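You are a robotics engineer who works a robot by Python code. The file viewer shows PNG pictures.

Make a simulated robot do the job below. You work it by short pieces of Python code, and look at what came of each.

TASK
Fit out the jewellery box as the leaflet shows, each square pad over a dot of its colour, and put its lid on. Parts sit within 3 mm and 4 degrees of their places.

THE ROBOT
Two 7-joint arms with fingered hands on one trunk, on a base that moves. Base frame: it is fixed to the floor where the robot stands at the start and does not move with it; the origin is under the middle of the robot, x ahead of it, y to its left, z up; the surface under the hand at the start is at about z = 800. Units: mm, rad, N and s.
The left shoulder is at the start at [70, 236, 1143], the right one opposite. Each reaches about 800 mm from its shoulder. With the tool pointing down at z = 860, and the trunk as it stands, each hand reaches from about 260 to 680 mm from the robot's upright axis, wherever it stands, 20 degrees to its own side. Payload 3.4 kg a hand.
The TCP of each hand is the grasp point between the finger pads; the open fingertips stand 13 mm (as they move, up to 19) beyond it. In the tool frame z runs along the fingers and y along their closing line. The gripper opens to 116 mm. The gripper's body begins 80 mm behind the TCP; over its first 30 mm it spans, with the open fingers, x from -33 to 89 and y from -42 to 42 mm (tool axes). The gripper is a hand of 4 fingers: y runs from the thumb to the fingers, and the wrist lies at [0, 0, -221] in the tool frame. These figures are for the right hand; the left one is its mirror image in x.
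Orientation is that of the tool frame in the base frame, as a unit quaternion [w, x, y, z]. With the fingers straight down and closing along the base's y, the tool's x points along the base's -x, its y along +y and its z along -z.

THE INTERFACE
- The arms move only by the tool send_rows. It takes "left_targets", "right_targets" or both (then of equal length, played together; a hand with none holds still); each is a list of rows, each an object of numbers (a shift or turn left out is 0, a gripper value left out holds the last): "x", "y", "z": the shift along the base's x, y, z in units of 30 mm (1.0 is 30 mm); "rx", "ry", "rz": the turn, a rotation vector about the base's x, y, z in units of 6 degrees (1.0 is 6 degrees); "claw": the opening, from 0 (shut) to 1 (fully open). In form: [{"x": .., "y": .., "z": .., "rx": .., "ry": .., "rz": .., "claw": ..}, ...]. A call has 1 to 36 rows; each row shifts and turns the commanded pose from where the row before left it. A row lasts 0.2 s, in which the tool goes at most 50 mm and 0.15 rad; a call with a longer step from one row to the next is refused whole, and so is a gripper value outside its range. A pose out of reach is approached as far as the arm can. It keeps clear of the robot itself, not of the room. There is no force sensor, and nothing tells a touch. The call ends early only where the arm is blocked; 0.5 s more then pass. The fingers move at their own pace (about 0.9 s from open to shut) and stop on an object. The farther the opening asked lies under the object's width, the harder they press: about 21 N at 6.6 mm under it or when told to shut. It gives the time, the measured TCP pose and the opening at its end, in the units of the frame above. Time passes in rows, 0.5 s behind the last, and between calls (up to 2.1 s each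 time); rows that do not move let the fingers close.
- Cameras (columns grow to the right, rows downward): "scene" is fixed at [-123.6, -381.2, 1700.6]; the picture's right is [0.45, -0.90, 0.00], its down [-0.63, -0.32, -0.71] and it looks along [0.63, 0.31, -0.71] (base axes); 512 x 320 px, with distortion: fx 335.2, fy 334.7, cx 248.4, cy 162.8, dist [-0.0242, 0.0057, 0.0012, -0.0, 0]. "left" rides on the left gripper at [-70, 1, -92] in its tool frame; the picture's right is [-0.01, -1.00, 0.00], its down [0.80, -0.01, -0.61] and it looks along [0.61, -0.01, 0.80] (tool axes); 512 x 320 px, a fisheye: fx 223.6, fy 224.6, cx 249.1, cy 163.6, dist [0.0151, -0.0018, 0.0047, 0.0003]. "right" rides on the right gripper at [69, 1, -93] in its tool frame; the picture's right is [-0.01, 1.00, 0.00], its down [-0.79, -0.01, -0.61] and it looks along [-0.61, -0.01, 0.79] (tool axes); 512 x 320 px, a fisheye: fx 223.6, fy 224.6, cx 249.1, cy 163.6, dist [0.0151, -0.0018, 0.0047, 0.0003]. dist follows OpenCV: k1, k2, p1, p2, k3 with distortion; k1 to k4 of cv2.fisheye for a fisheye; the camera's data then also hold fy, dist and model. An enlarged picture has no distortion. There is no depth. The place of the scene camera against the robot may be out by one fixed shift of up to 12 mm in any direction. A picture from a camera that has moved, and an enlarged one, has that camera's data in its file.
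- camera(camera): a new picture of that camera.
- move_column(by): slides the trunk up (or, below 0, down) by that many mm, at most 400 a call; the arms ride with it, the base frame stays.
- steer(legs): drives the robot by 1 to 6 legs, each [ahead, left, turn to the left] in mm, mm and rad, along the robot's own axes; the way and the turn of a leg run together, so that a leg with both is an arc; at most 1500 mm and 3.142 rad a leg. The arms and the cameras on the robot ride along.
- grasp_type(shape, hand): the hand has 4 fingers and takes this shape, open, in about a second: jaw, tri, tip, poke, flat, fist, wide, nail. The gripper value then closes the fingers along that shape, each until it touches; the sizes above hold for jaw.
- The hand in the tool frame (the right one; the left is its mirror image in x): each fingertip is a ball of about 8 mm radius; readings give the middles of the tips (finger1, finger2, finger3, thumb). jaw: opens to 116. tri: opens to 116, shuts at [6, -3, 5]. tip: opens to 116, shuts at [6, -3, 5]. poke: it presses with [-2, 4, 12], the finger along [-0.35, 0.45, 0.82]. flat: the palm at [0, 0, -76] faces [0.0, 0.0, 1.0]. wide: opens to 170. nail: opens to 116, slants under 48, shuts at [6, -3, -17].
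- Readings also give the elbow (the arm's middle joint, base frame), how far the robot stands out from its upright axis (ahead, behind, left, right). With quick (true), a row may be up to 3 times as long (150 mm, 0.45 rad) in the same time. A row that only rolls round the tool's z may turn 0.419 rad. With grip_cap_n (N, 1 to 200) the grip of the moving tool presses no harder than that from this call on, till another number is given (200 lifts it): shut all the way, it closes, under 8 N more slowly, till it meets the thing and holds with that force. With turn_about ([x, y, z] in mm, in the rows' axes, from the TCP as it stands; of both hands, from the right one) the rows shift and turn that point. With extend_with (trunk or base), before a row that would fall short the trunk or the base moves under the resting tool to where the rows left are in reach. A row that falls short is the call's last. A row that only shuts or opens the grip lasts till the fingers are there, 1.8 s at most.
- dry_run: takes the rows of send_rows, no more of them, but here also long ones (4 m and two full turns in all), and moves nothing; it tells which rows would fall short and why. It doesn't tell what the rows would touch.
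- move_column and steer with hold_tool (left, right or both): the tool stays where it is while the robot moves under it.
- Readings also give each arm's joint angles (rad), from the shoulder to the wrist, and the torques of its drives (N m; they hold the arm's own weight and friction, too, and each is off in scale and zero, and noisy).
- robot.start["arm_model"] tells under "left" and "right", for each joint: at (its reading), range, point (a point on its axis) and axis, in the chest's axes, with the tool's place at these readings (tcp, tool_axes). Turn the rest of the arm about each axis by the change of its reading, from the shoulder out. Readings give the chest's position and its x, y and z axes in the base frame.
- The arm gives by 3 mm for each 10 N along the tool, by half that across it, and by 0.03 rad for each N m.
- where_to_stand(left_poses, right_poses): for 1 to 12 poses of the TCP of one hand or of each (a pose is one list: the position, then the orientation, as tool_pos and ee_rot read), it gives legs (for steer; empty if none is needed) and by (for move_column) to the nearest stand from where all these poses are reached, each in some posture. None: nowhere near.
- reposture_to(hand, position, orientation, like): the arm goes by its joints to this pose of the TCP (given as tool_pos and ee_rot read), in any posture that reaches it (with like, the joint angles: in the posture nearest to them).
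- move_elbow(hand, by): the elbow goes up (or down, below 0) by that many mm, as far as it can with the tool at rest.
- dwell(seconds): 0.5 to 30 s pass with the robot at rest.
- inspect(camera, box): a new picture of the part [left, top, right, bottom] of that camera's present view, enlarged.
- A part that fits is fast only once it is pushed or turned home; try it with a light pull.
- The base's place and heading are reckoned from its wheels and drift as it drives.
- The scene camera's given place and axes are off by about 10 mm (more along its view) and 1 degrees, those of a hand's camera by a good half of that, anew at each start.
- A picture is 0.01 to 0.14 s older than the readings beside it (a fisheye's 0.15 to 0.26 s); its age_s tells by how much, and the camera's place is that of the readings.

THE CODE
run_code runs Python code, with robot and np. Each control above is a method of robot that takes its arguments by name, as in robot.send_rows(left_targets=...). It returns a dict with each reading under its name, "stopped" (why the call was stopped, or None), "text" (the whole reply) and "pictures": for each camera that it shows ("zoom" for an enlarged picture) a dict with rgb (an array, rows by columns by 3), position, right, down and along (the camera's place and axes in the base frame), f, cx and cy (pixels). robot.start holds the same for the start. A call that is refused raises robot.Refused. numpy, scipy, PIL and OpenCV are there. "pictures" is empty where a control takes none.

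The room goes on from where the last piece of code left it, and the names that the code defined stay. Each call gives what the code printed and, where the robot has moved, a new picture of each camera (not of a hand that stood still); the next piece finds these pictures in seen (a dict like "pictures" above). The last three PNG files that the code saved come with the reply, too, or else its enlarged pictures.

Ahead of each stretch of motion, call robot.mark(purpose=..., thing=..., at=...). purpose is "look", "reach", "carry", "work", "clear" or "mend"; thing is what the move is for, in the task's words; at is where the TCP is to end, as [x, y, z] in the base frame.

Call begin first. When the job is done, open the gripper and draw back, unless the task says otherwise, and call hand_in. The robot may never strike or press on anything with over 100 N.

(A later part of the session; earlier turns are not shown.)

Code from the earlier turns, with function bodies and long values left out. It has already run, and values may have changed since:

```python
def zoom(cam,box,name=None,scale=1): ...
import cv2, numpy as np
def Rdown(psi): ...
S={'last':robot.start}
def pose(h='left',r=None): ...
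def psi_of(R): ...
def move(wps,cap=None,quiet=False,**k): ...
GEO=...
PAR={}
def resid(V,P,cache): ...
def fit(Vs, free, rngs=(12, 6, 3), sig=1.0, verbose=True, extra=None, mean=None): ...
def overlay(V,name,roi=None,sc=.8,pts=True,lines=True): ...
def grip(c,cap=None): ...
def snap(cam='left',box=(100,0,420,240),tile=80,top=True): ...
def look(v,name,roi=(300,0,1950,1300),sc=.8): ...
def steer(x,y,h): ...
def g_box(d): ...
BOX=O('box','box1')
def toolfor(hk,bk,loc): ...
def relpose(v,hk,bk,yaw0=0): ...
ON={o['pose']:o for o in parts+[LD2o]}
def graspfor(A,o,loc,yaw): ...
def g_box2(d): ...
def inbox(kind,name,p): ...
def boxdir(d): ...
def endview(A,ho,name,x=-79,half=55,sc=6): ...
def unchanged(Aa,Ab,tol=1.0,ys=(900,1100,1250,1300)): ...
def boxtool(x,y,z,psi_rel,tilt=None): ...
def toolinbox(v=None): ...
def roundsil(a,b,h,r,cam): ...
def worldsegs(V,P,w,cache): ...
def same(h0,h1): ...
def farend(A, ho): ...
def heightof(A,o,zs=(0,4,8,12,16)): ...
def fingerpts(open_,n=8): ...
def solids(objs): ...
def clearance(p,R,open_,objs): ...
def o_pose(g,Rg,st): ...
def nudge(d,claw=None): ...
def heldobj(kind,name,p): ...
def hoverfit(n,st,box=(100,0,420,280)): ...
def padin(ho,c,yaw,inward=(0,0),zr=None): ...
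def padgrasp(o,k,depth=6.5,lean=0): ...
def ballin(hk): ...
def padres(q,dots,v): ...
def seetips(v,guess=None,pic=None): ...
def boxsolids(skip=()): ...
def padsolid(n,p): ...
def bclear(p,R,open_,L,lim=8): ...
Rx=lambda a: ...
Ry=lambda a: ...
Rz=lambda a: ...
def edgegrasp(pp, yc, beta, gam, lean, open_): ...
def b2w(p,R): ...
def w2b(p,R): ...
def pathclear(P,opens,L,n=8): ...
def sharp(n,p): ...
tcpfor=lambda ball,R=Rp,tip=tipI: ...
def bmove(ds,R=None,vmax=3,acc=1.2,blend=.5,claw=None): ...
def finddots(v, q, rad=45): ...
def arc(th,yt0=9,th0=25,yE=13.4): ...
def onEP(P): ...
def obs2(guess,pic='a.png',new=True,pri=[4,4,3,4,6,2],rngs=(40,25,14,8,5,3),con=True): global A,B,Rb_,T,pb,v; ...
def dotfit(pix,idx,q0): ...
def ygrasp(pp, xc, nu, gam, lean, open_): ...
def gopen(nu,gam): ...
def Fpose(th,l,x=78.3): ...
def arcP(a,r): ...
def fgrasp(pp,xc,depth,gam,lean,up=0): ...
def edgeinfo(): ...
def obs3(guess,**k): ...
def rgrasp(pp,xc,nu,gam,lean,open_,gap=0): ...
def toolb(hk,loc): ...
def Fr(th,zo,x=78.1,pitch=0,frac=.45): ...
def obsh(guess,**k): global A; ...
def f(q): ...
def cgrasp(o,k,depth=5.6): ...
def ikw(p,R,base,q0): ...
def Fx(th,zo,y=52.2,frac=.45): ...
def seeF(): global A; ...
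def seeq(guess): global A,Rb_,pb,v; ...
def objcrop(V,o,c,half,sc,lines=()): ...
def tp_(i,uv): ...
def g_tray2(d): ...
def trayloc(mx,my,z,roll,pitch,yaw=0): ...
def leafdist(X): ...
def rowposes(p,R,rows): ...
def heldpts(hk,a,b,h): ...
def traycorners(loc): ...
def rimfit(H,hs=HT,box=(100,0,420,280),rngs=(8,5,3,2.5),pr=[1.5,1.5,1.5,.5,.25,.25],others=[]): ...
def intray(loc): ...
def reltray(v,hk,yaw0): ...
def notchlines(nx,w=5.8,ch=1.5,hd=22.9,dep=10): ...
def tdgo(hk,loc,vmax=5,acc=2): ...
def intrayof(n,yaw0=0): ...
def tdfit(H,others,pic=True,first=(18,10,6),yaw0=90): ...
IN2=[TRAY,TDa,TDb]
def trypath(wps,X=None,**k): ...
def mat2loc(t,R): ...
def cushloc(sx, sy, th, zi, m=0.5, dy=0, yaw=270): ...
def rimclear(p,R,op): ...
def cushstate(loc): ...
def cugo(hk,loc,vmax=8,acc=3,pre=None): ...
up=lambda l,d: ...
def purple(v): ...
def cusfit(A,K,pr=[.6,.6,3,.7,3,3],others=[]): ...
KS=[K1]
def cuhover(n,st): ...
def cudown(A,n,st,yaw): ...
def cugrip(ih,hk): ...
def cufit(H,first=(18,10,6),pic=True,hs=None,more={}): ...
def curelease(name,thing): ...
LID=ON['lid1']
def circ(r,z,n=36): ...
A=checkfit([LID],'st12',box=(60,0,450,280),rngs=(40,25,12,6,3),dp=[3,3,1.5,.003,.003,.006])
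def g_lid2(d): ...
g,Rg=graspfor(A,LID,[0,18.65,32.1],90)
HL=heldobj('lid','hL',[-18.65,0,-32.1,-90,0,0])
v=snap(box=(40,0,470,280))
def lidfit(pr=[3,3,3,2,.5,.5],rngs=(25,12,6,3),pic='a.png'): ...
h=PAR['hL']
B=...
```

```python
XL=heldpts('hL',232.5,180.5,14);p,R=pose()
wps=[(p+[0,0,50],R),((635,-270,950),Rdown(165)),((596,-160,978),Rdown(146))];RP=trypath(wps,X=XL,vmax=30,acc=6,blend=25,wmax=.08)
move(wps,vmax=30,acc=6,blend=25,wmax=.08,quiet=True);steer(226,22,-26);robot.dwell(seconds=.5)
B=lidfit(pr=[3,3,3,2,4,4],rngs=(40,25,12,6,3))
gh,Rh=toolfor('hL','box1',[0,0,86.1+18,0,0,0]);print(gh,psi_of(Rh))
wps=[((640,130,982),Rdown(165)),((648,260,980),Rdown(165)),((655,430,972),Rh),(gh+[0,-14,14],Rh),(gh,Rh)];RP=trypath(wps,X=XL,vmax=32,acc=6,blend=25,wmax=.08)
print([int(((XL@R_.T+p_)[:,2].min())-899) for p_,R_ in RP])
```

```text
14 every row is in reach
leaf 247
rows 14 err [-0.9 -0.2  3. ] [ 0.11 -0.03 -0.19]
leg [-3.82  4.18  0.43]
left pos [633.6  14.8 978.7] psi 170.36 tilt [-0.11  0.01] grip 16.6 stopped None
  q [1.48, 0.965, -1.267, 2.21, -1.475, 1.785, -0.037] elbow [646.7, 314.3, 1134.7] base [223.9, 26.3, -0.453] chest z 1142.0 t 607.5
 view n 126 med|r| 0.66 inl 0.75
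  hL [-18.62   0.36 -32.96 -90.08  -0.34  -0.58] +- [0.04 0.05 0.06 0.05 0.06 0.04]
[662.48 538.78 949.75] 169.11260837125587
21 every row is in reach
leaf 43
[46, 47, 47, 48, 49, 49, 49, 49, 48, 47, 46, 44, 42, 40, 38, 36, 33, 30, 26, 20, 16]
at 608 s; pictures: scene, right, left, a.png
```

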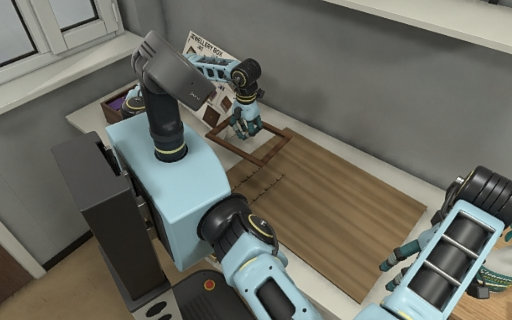

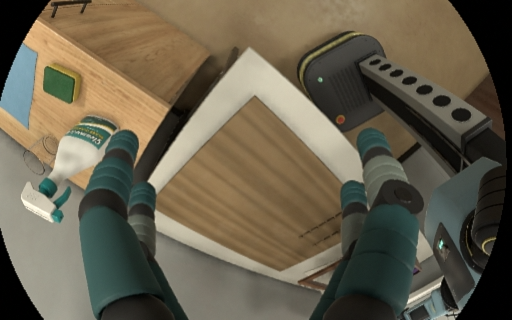

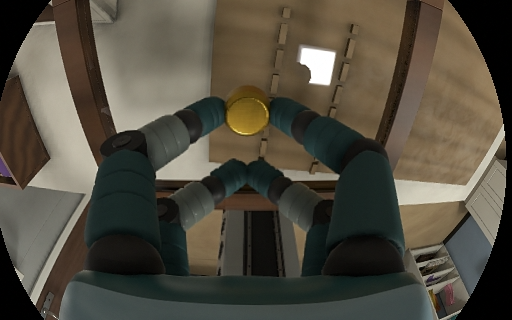

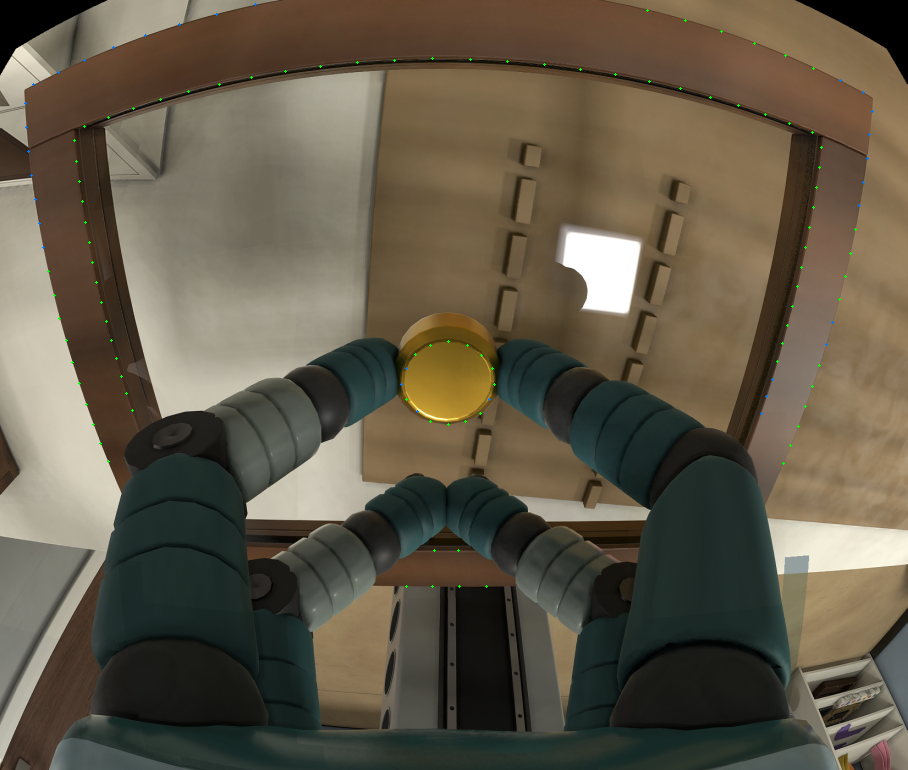

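```python
move(wps,vmax=32,acc=6,blend=25,wmax=.08);robot.dwell(seconds=.5)
INS=IN2+[dict(k,occ=True) for k in KS]
def lidbox(first=(25,12,6),pr=[2,2,1.5,1.5,3,3]):
    v=snap(box=(40,0,470,280));B=dict(v=v,objs=[HL]);fit([B],{'hL':pr},rngs=(20,12,6,3))
    A=dict(v=v,objs=[BOX]+INS+[dict(HL,occ=True)]);b0=PAR['box1'].copy();best=None
    for f_ in (first,(10,6),(40,25,12,6)):
        PAR['box1']=b0.copy();fit([A],dict(box1=[4,4,2,1,.2,.2]),rngs=f_+(3,),verbose=False);sc=np.sum(np.abs(resid(A,PAR,{}))<1)
        if best is None or sc>best[0]: best=(sc,PAR['box1'].copy())
    PAR['box1']=best[1];fit([A],dict(box1=[2,2,2,1,.3,.3]),rngs=(4,3,2.5));A['objs'][-1]=HL
    overlay(A,'a.png',roi=(300,0,1950,1400),sc=.8,lines=False);rp=relpose(v,'hL','box1');print('lid in box',rp);return A,rp
A,rp=lidbox()
```

```text
rows 21 err [ 0.52 -0.58  0.65] [ 0.14 -0.03 -0.25]
left pos [663.  538.2 950.4] psi 168.86 tilt [-0.27 -0.43] grip 16.6 stopped None
  q [1.473, 2.234, -1.459, 1.663, -1.503, 1.604, -1.874] elbow [365.3, 475.5, 1163.3] base [223.9, 26.4, -0.453] chest z 1144.0 t 613.3
 view n 126 med|r| 0.81 inl 0.85
  hL [-19.25   0.25 -33.54 -90.04   0.22  -0.36] +- [0.04 0.04 0.06 0.05 0.06 0.04]
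 view n 354 med|r| 0.49 inl 0.85
  box1 [680.   533.37 813.44  78.86   0.11   0.29] +- [0.07 0.06 0.06 0.03 0.07 0.06]
lid in box [  0.4   -1.33 103.37  -0.04   0.29  -0.18]
at 614 s; pictures: scene, left, a.png
```

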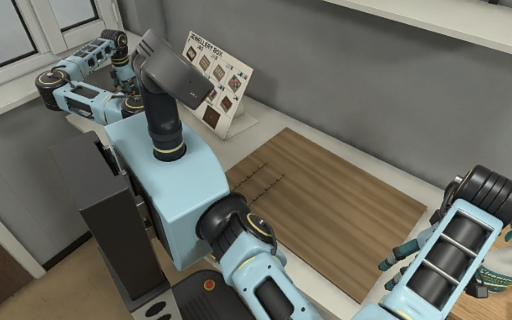

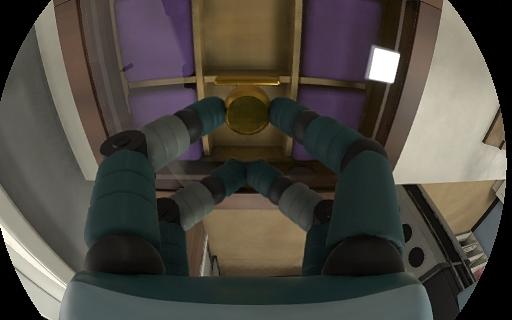

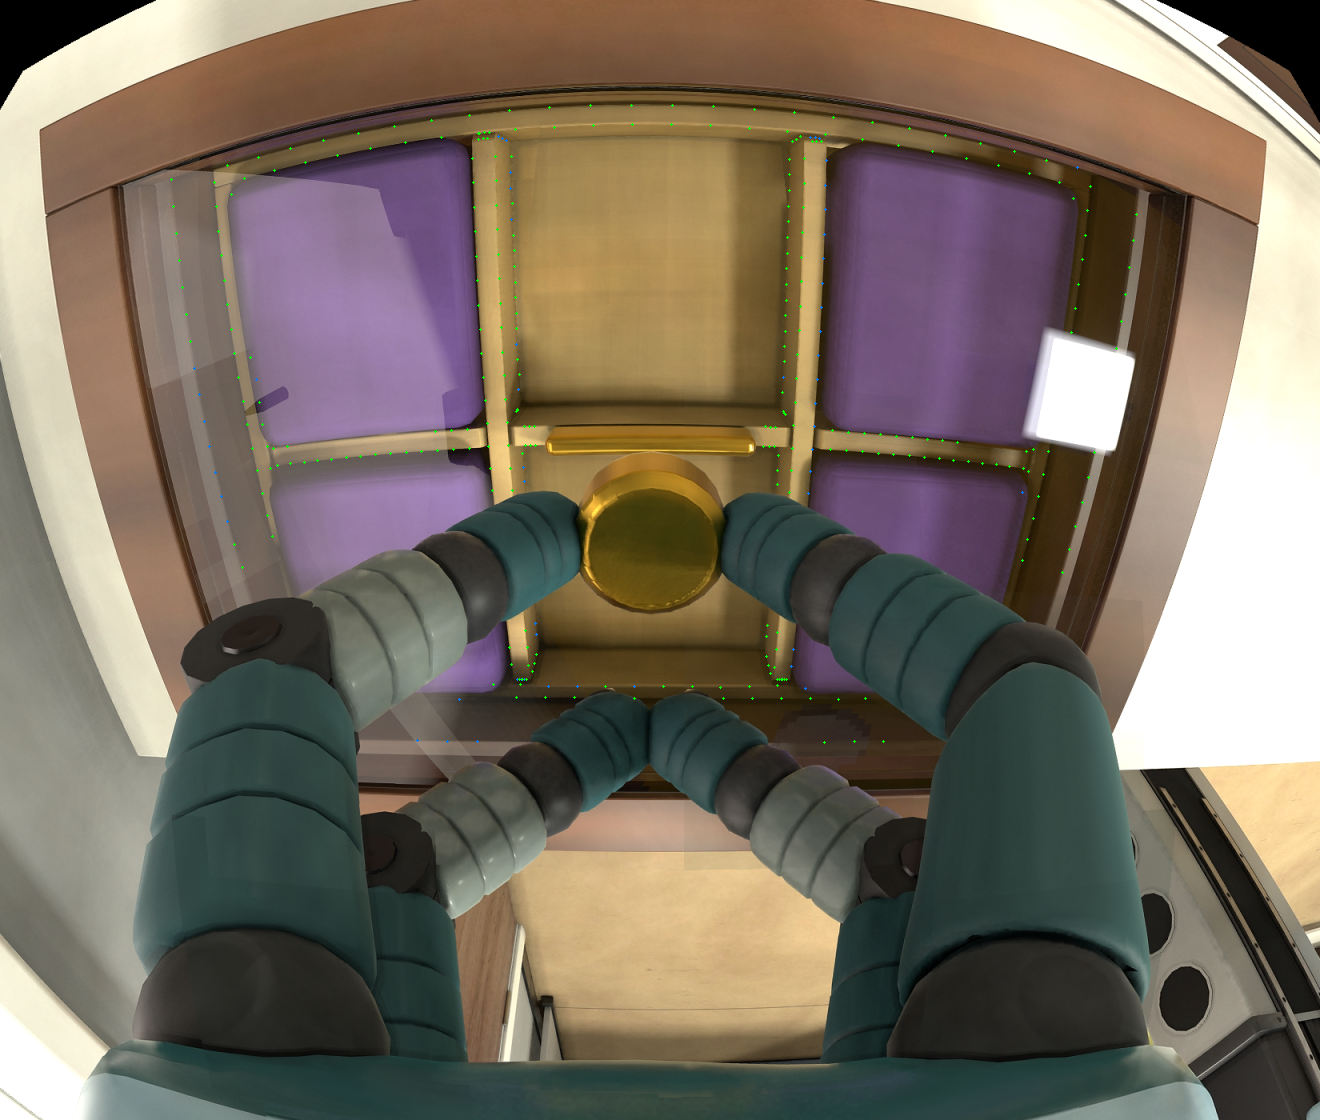

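```python
PAR['trayb'][:2]=[.6,-.3]
d=np.array([-rp[0],-rp[1],88.6-rp[2]]);bmove([(d[0],d[1],d[2]*.6),d],vmax=6,acc=2.5,blend=1);robot.dwell(seconds=.5);A,rp=lidbox(first=(14,8,5))
```

```text
rows 4 err [0.08 0.73 0.07] [0. 0. 0.]
 view n 126 med|r| 0.39 inl 0.87
  hL [-19.31   0.26 -33.5  -90.11   0.25  -0.33] +- [0.04 0.04 0.05 0.04 0.05 0.04]
 view n 271 med|r| 0.52 inl 0.88
  box1 [679.61 533.19 813.02  78.88  -0.03   0.23] +- [0.07 0.06 0.06 0.03 0.07 0.06]
lid in box [ 1.14 -0.6  89.13 -0.13  0.46 -0.09]
at 615 s; pictures: scene, left, a.png
```

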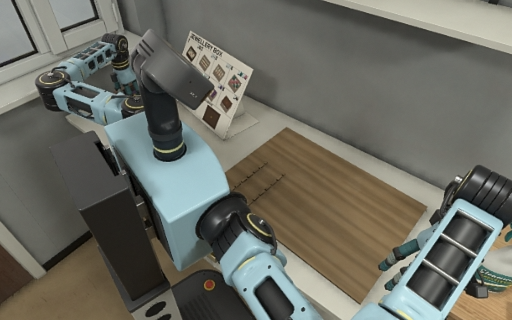

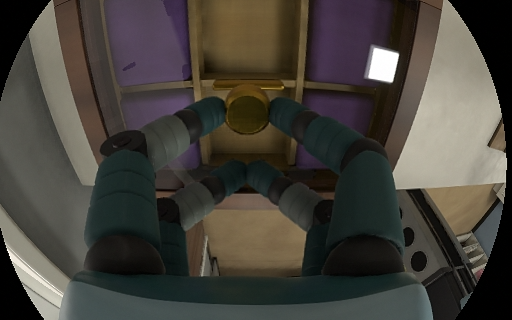

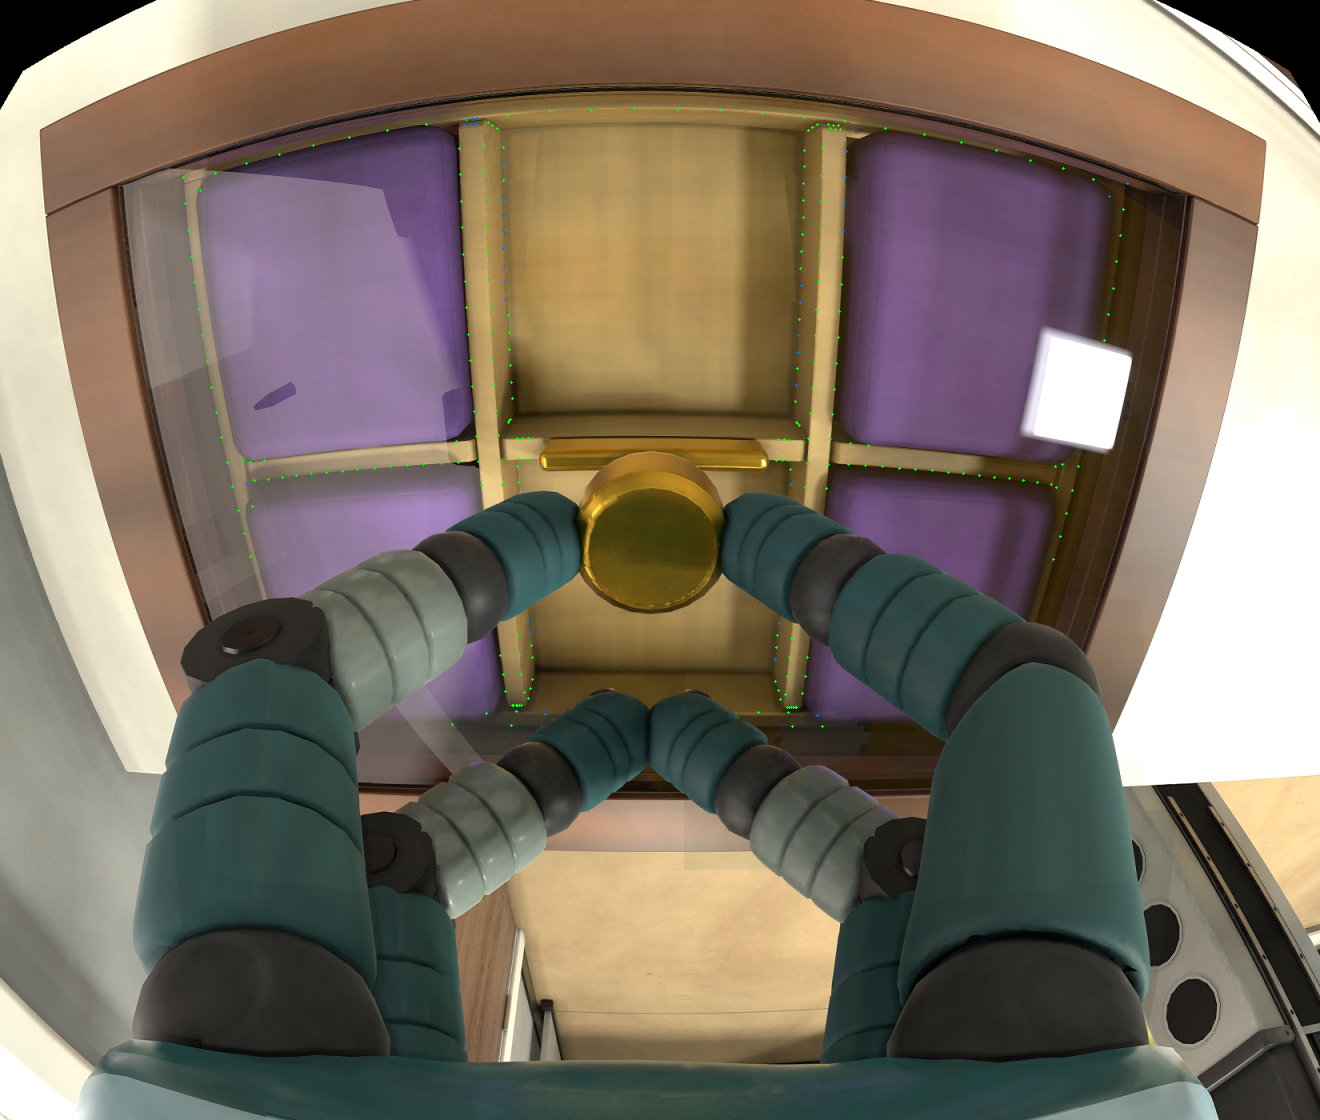

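```python
d=np.array([-rp[0]*.9,-rp[1],81.0-rp[2]]);bmove([(d[0],d[1],-.8),d],vmax=2.5,acc=1.1,blend=.3);robot.dwell(seconds=.5);A,rp=lidbox(first=(14,8,5))
```

```text
rows 5 err [ 0.28 -0.01  0.93] [0. 0. 0.]
 view n 126 med|r| 0.42 inl 0.87
  hL [-19.26   0.25 -33.51 -90.04   0.36  -0.36] +- [0.04 0.04 0.05 0.04 0.06 0.04]
 view n 261 med|r| 0.61 inl 0.86
  box1 [679.85 534.39 812.33  78.87  -0.03   0.2 ] +- [0.07 0.06 0.06 0.03 0.07 0.06]
lid in box [-0.98 -0.21 82.6  -0.05  0.57 -0.08]
at 617 s; pictures: scene, left, a.png
```

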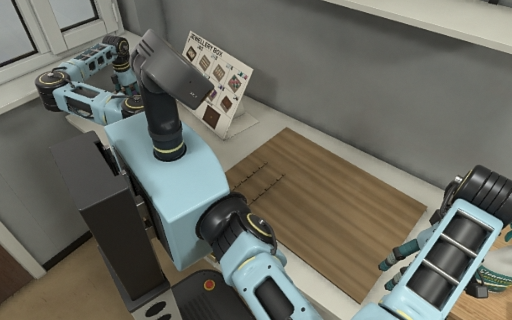

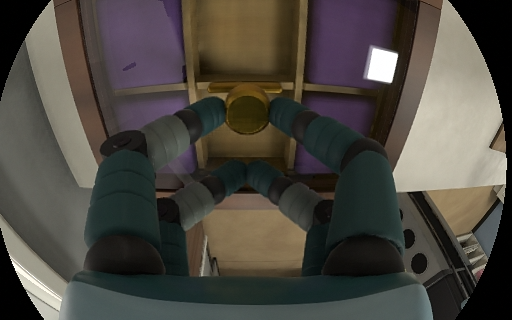

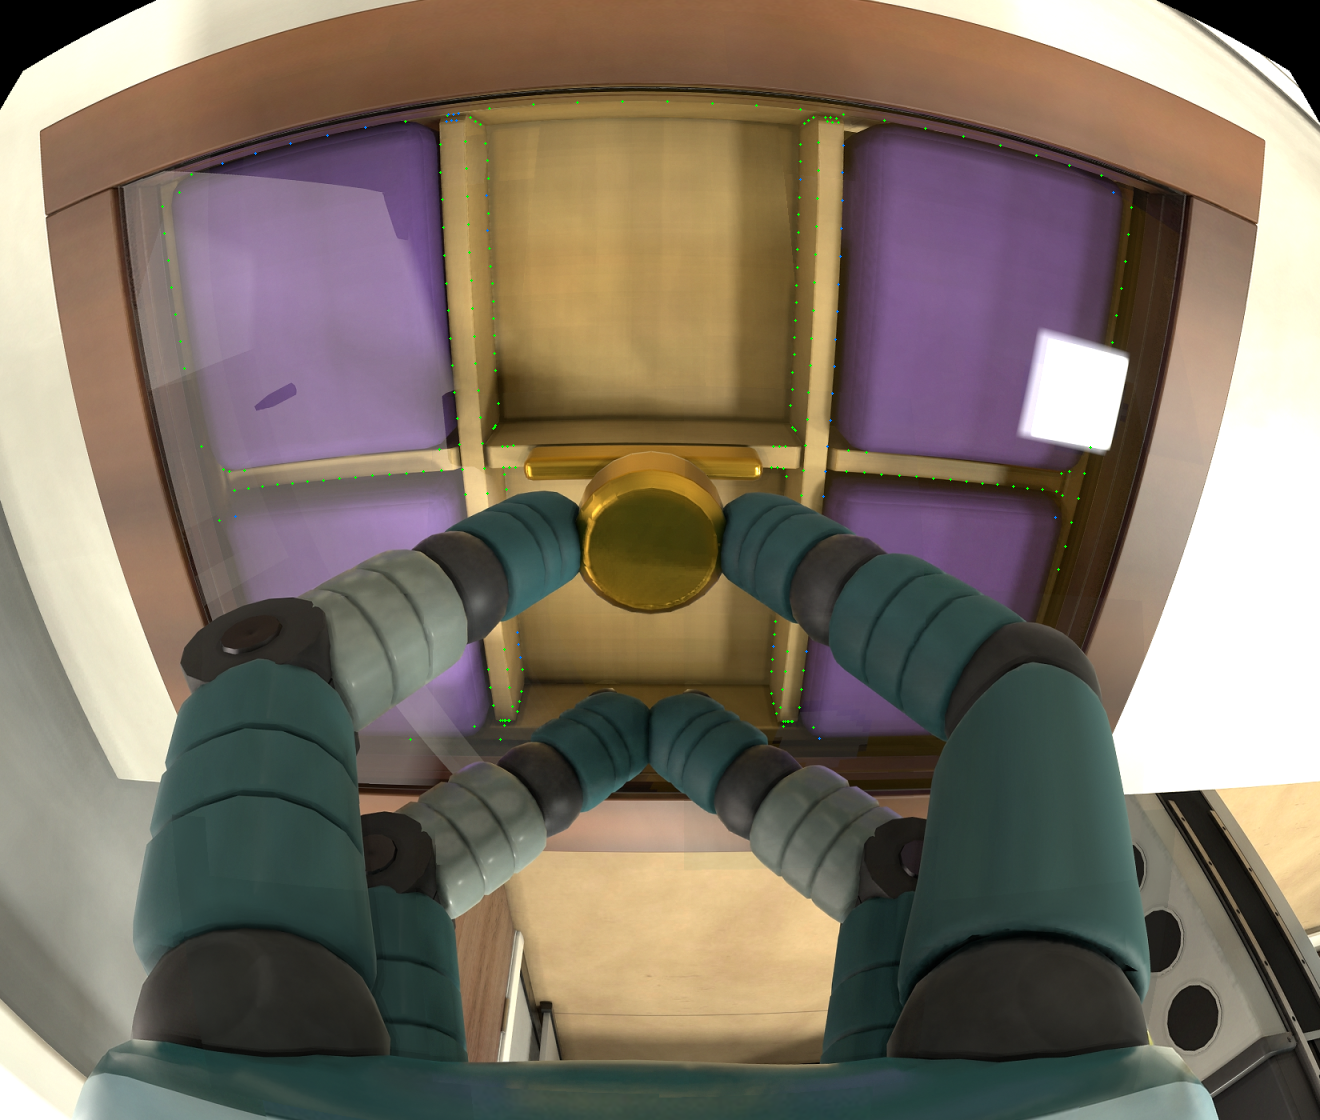

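```python
robot.mark(purpose='work',thing='lid',at=[float(x) for x in pose()[0]-[0,0,4]])
bmove([(.6,.15,-4.0)],vmax=1.6,acc=.9);robot.dwell(seconds=.5);A,rp=lidbox(first=(10,6));print(S['last']['left_fingertips'])
```

```text
rows 4 err [ 0.43 -0.72  3.2 ] [-0.01 -0.11  0.  ]
 view n 126 med|r| 0.45 inl 0.87
  hL [-19.49   0.53 -32.91 -89.97  -0.05  -0.23] +- [0.04 0.04 0.05 0.04 0.05 0.04]
 view n 257 med|r| 0.60 inl 0.89
  box1 [680.12 533.78 813.6   78.94   0.01   0.29] +- [0.07 0.06 0.06 0.03 0.07 0.06]
lid in box [-0.84 -0.49 81.17 -0.04  0.01 -0.05]
[[-18.6, 17.0, 3.8], [19.3, 6.1, 0.7], [18.7, -7.0, 1.6], [-19.1, -17.9, 3.8]]
at 618 s; pictures: scene, a.png
```

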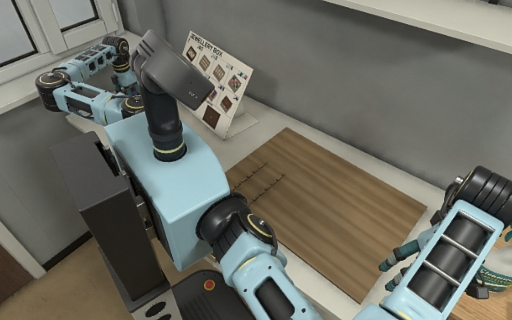

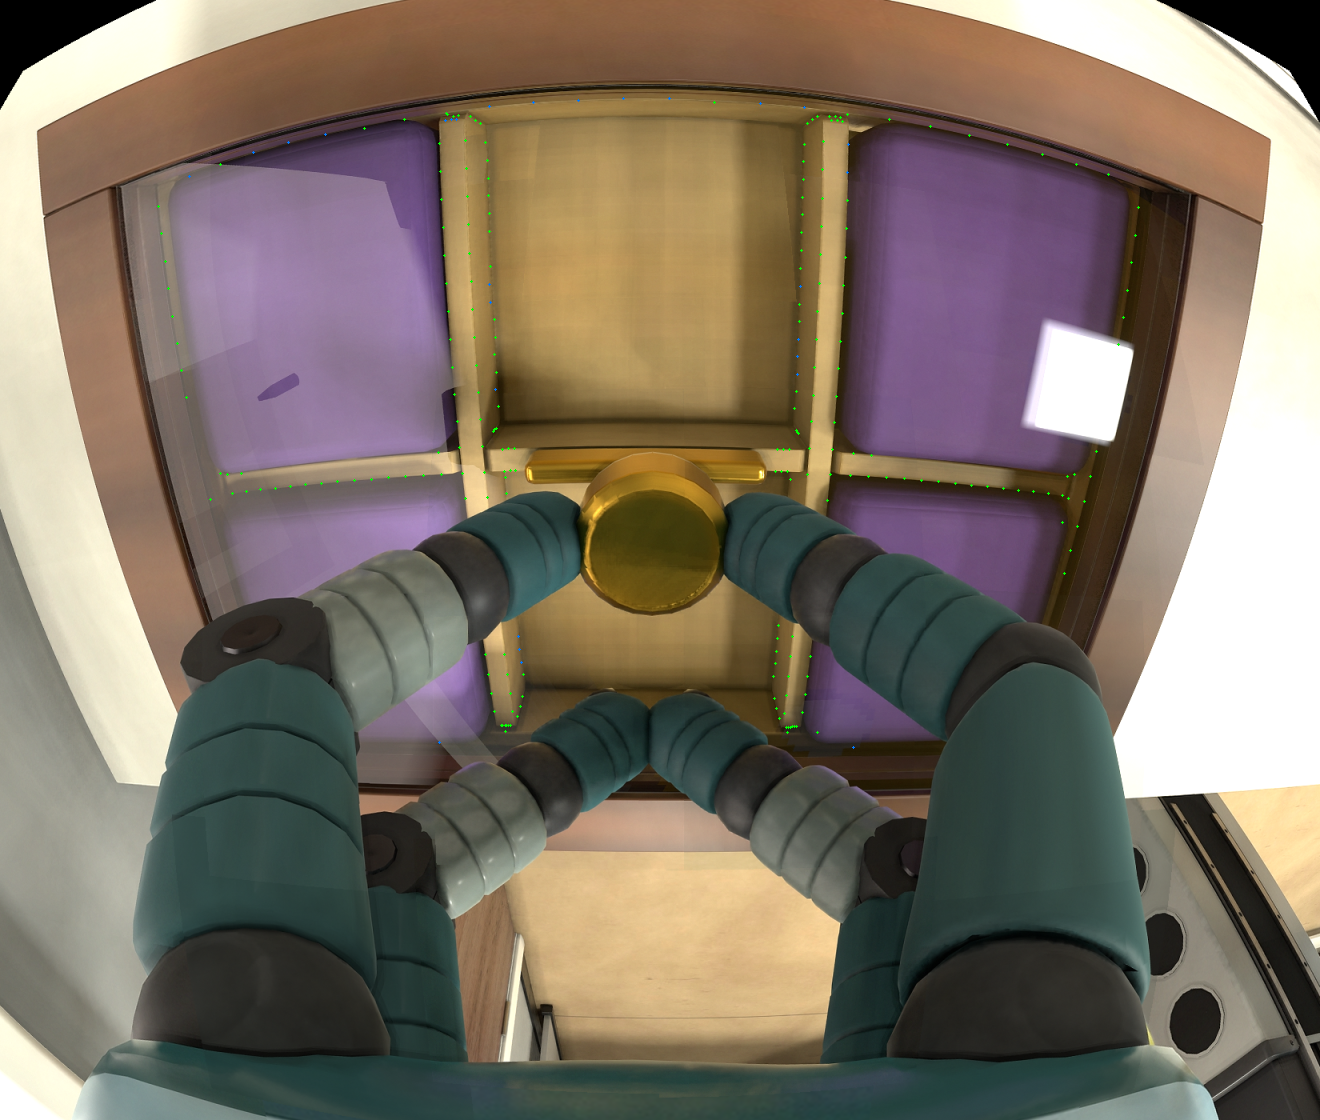

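```python
robot.mark(purpose='clear',thing='lid',at=[690,360,1000])
bmove([(0,0,1.5)],vmax=1.5,acc=1.5);grip(48/116);robot.dwell(seconds=.8);print(S['last']['left_fingertips'])
p,R=pose();wps=[(p+[0,0,45],R,60/116),((688,355,995),R,1.0)];RP=trypath(wps,vmax=32,acc=8,blend=22)
move(wps,vmax=32,acc=8,blend=22);robot.dwell(seconds=1)
LB=inbox('lid','lidb',[*rp]);GEO['boxo']=lambda d:(g_box(PAR['box'])[0][8:16],g_box(PAR['box'])[1][:5]);PAR['boxo']=np.zeros(1)
v=snap(box=(0,20,300,300));A=dict(v=v,objs=[LB]);fit([A],dict(box1=[4,4,3,1,.3,.3]),rngs=(30,15,8,4,3))
look(v,'a.png',roi=(100,200,1100,1300),sc=1.1)
z=zoom('scene',[85,75,165,145],'b.png',2)
```

```text
rows 1 err [ 0.   0.  -1.5] [-0.01 -0.11  0.11]
grip 47.8 [[-18.9, 30.7, 5.1], [19.3, 32.4, 4.0], [19.0, -32.3, 5.7], [-19.1, -32.2, 4.3]] [662.5 536.9 924.9]
[[-18.9, 30.7, 5.1], [19.3, 32.4, 4.0], [19.0, -32.3, 5.7], [-19.1, -32.2, 4.3]]
11 every row is in reach
leaf 156
rows 11 err [-0.9  0.4  1. ] [-0.22  0.14 -0.11]
left pos [687.1 355.4 996. ] psi 168.86 tilt [-0.29 -0.66] grip 116.1 stopped None
  q [1.405, 2.065, -1.21, 2.082, -1.382, 1.717, -1.26] elbow [412.9, 476.4, 1167.8] base [223.9, 26.3, -0.453] chest z 1140.5 t 624.5
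 view n 153 med|r| 0.44 inl 0.99
  box1 [679.87 532.89 812.86  78.82  -0.04   0.25] +- [0.27 0.28 0.21 0.08 0.14 0.08]
at 626 s; pictures: scene, left, a.png, b.png
```

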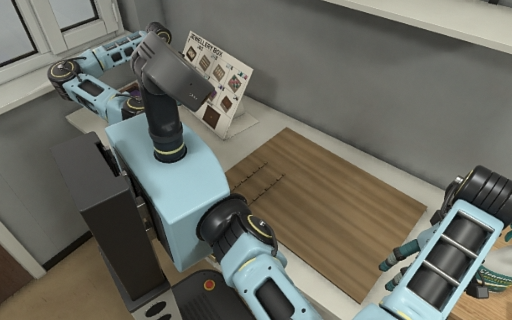

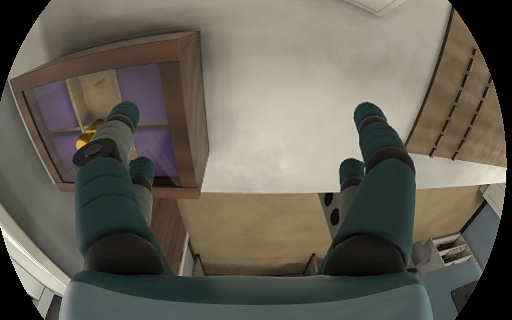

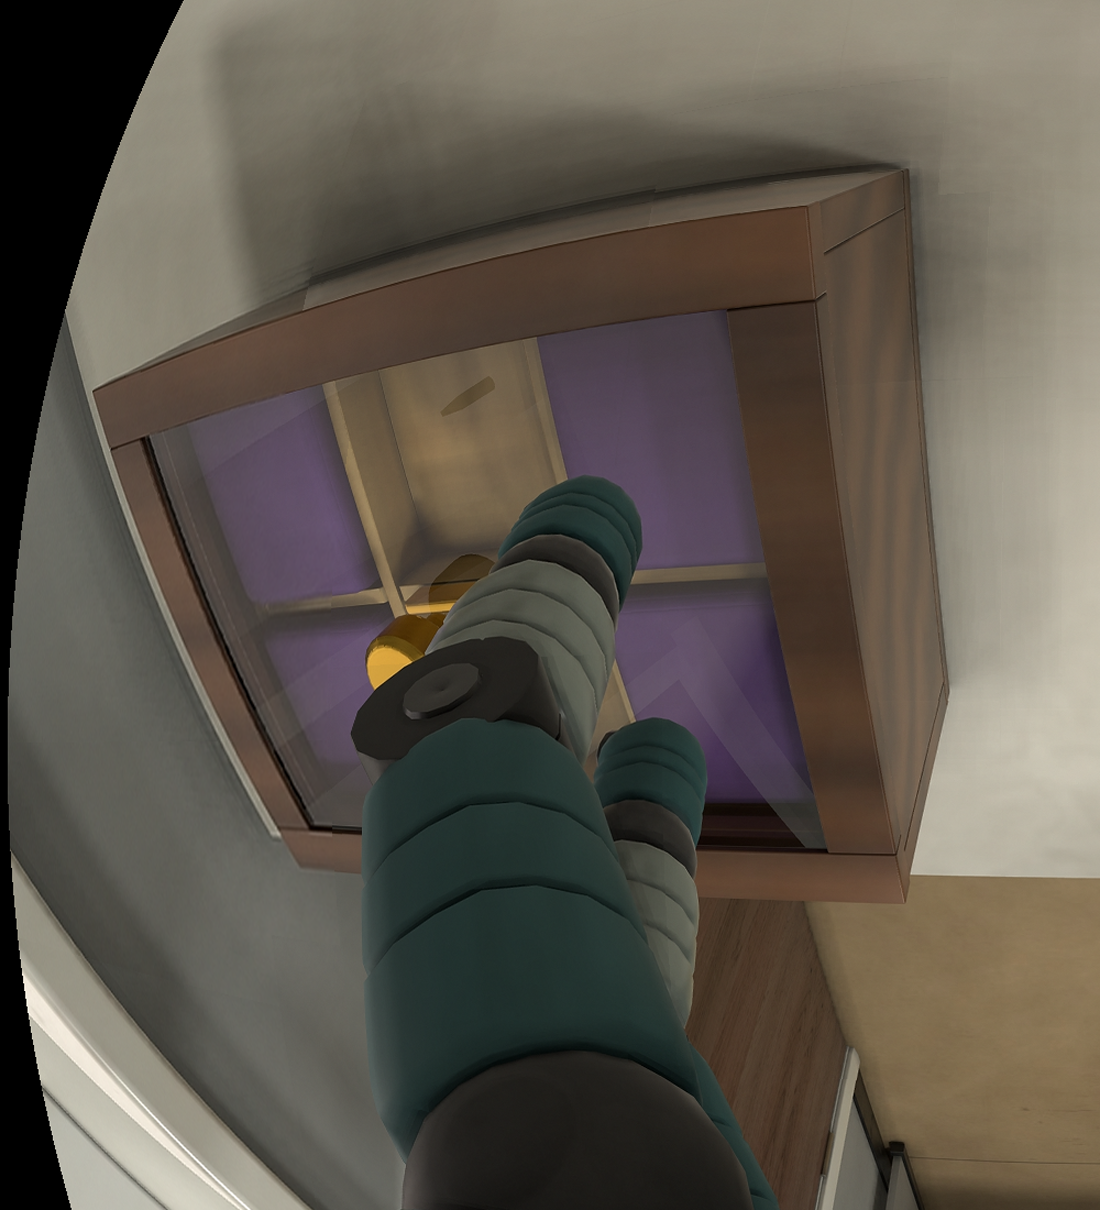

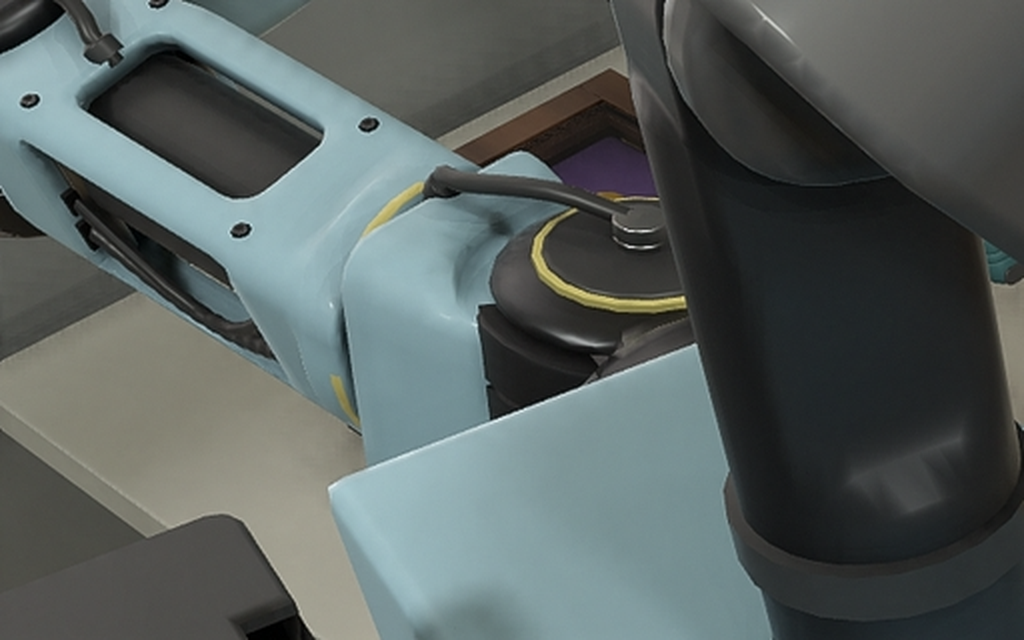

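```python
A['objs']=[dict(kind='boxo',pose='box1'),LB]
fit([A],dict(box1=[2,2,2,1,.2,.2],lidb=[1,1,2,1,1,1]),rngs=(6,4,3))
print(np.bincount(A['obs']['ob']));overlay(A,'a.png',roi=(620,300,1060,1080),sc=1.6)
```

```text
view n 264 med|r| 0.37 inl 0.97
  box1 [679.86 532.62 811.4   78.88   0.07   0.29] +- [0.13 0.19 0.93 0.04 0.13 0.17]
  lidb [-0.64 -0.29 82.63 -0.1  -0.11 -0.09] +- [0.25 0.21 0.94 0.09 0.21 0.18]
[111 153]
at 626 s; pictures: a.png
```

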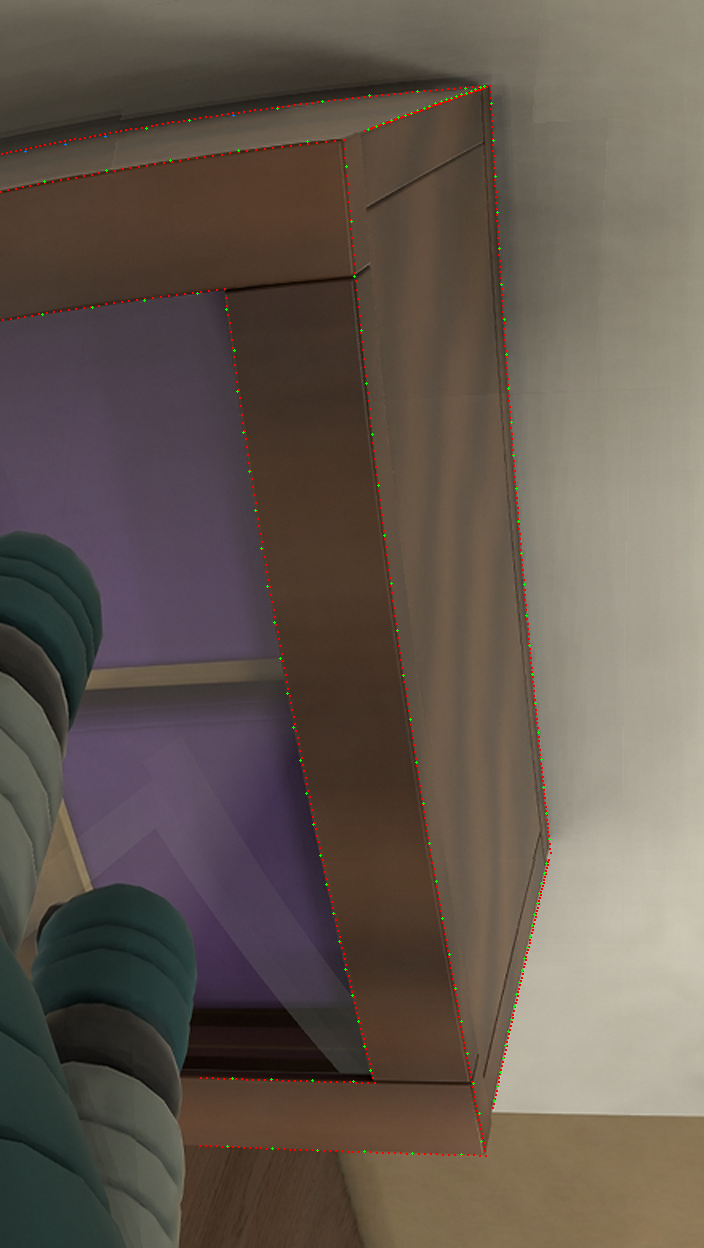

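Request:
hand_in()

```text
Handed in.
```

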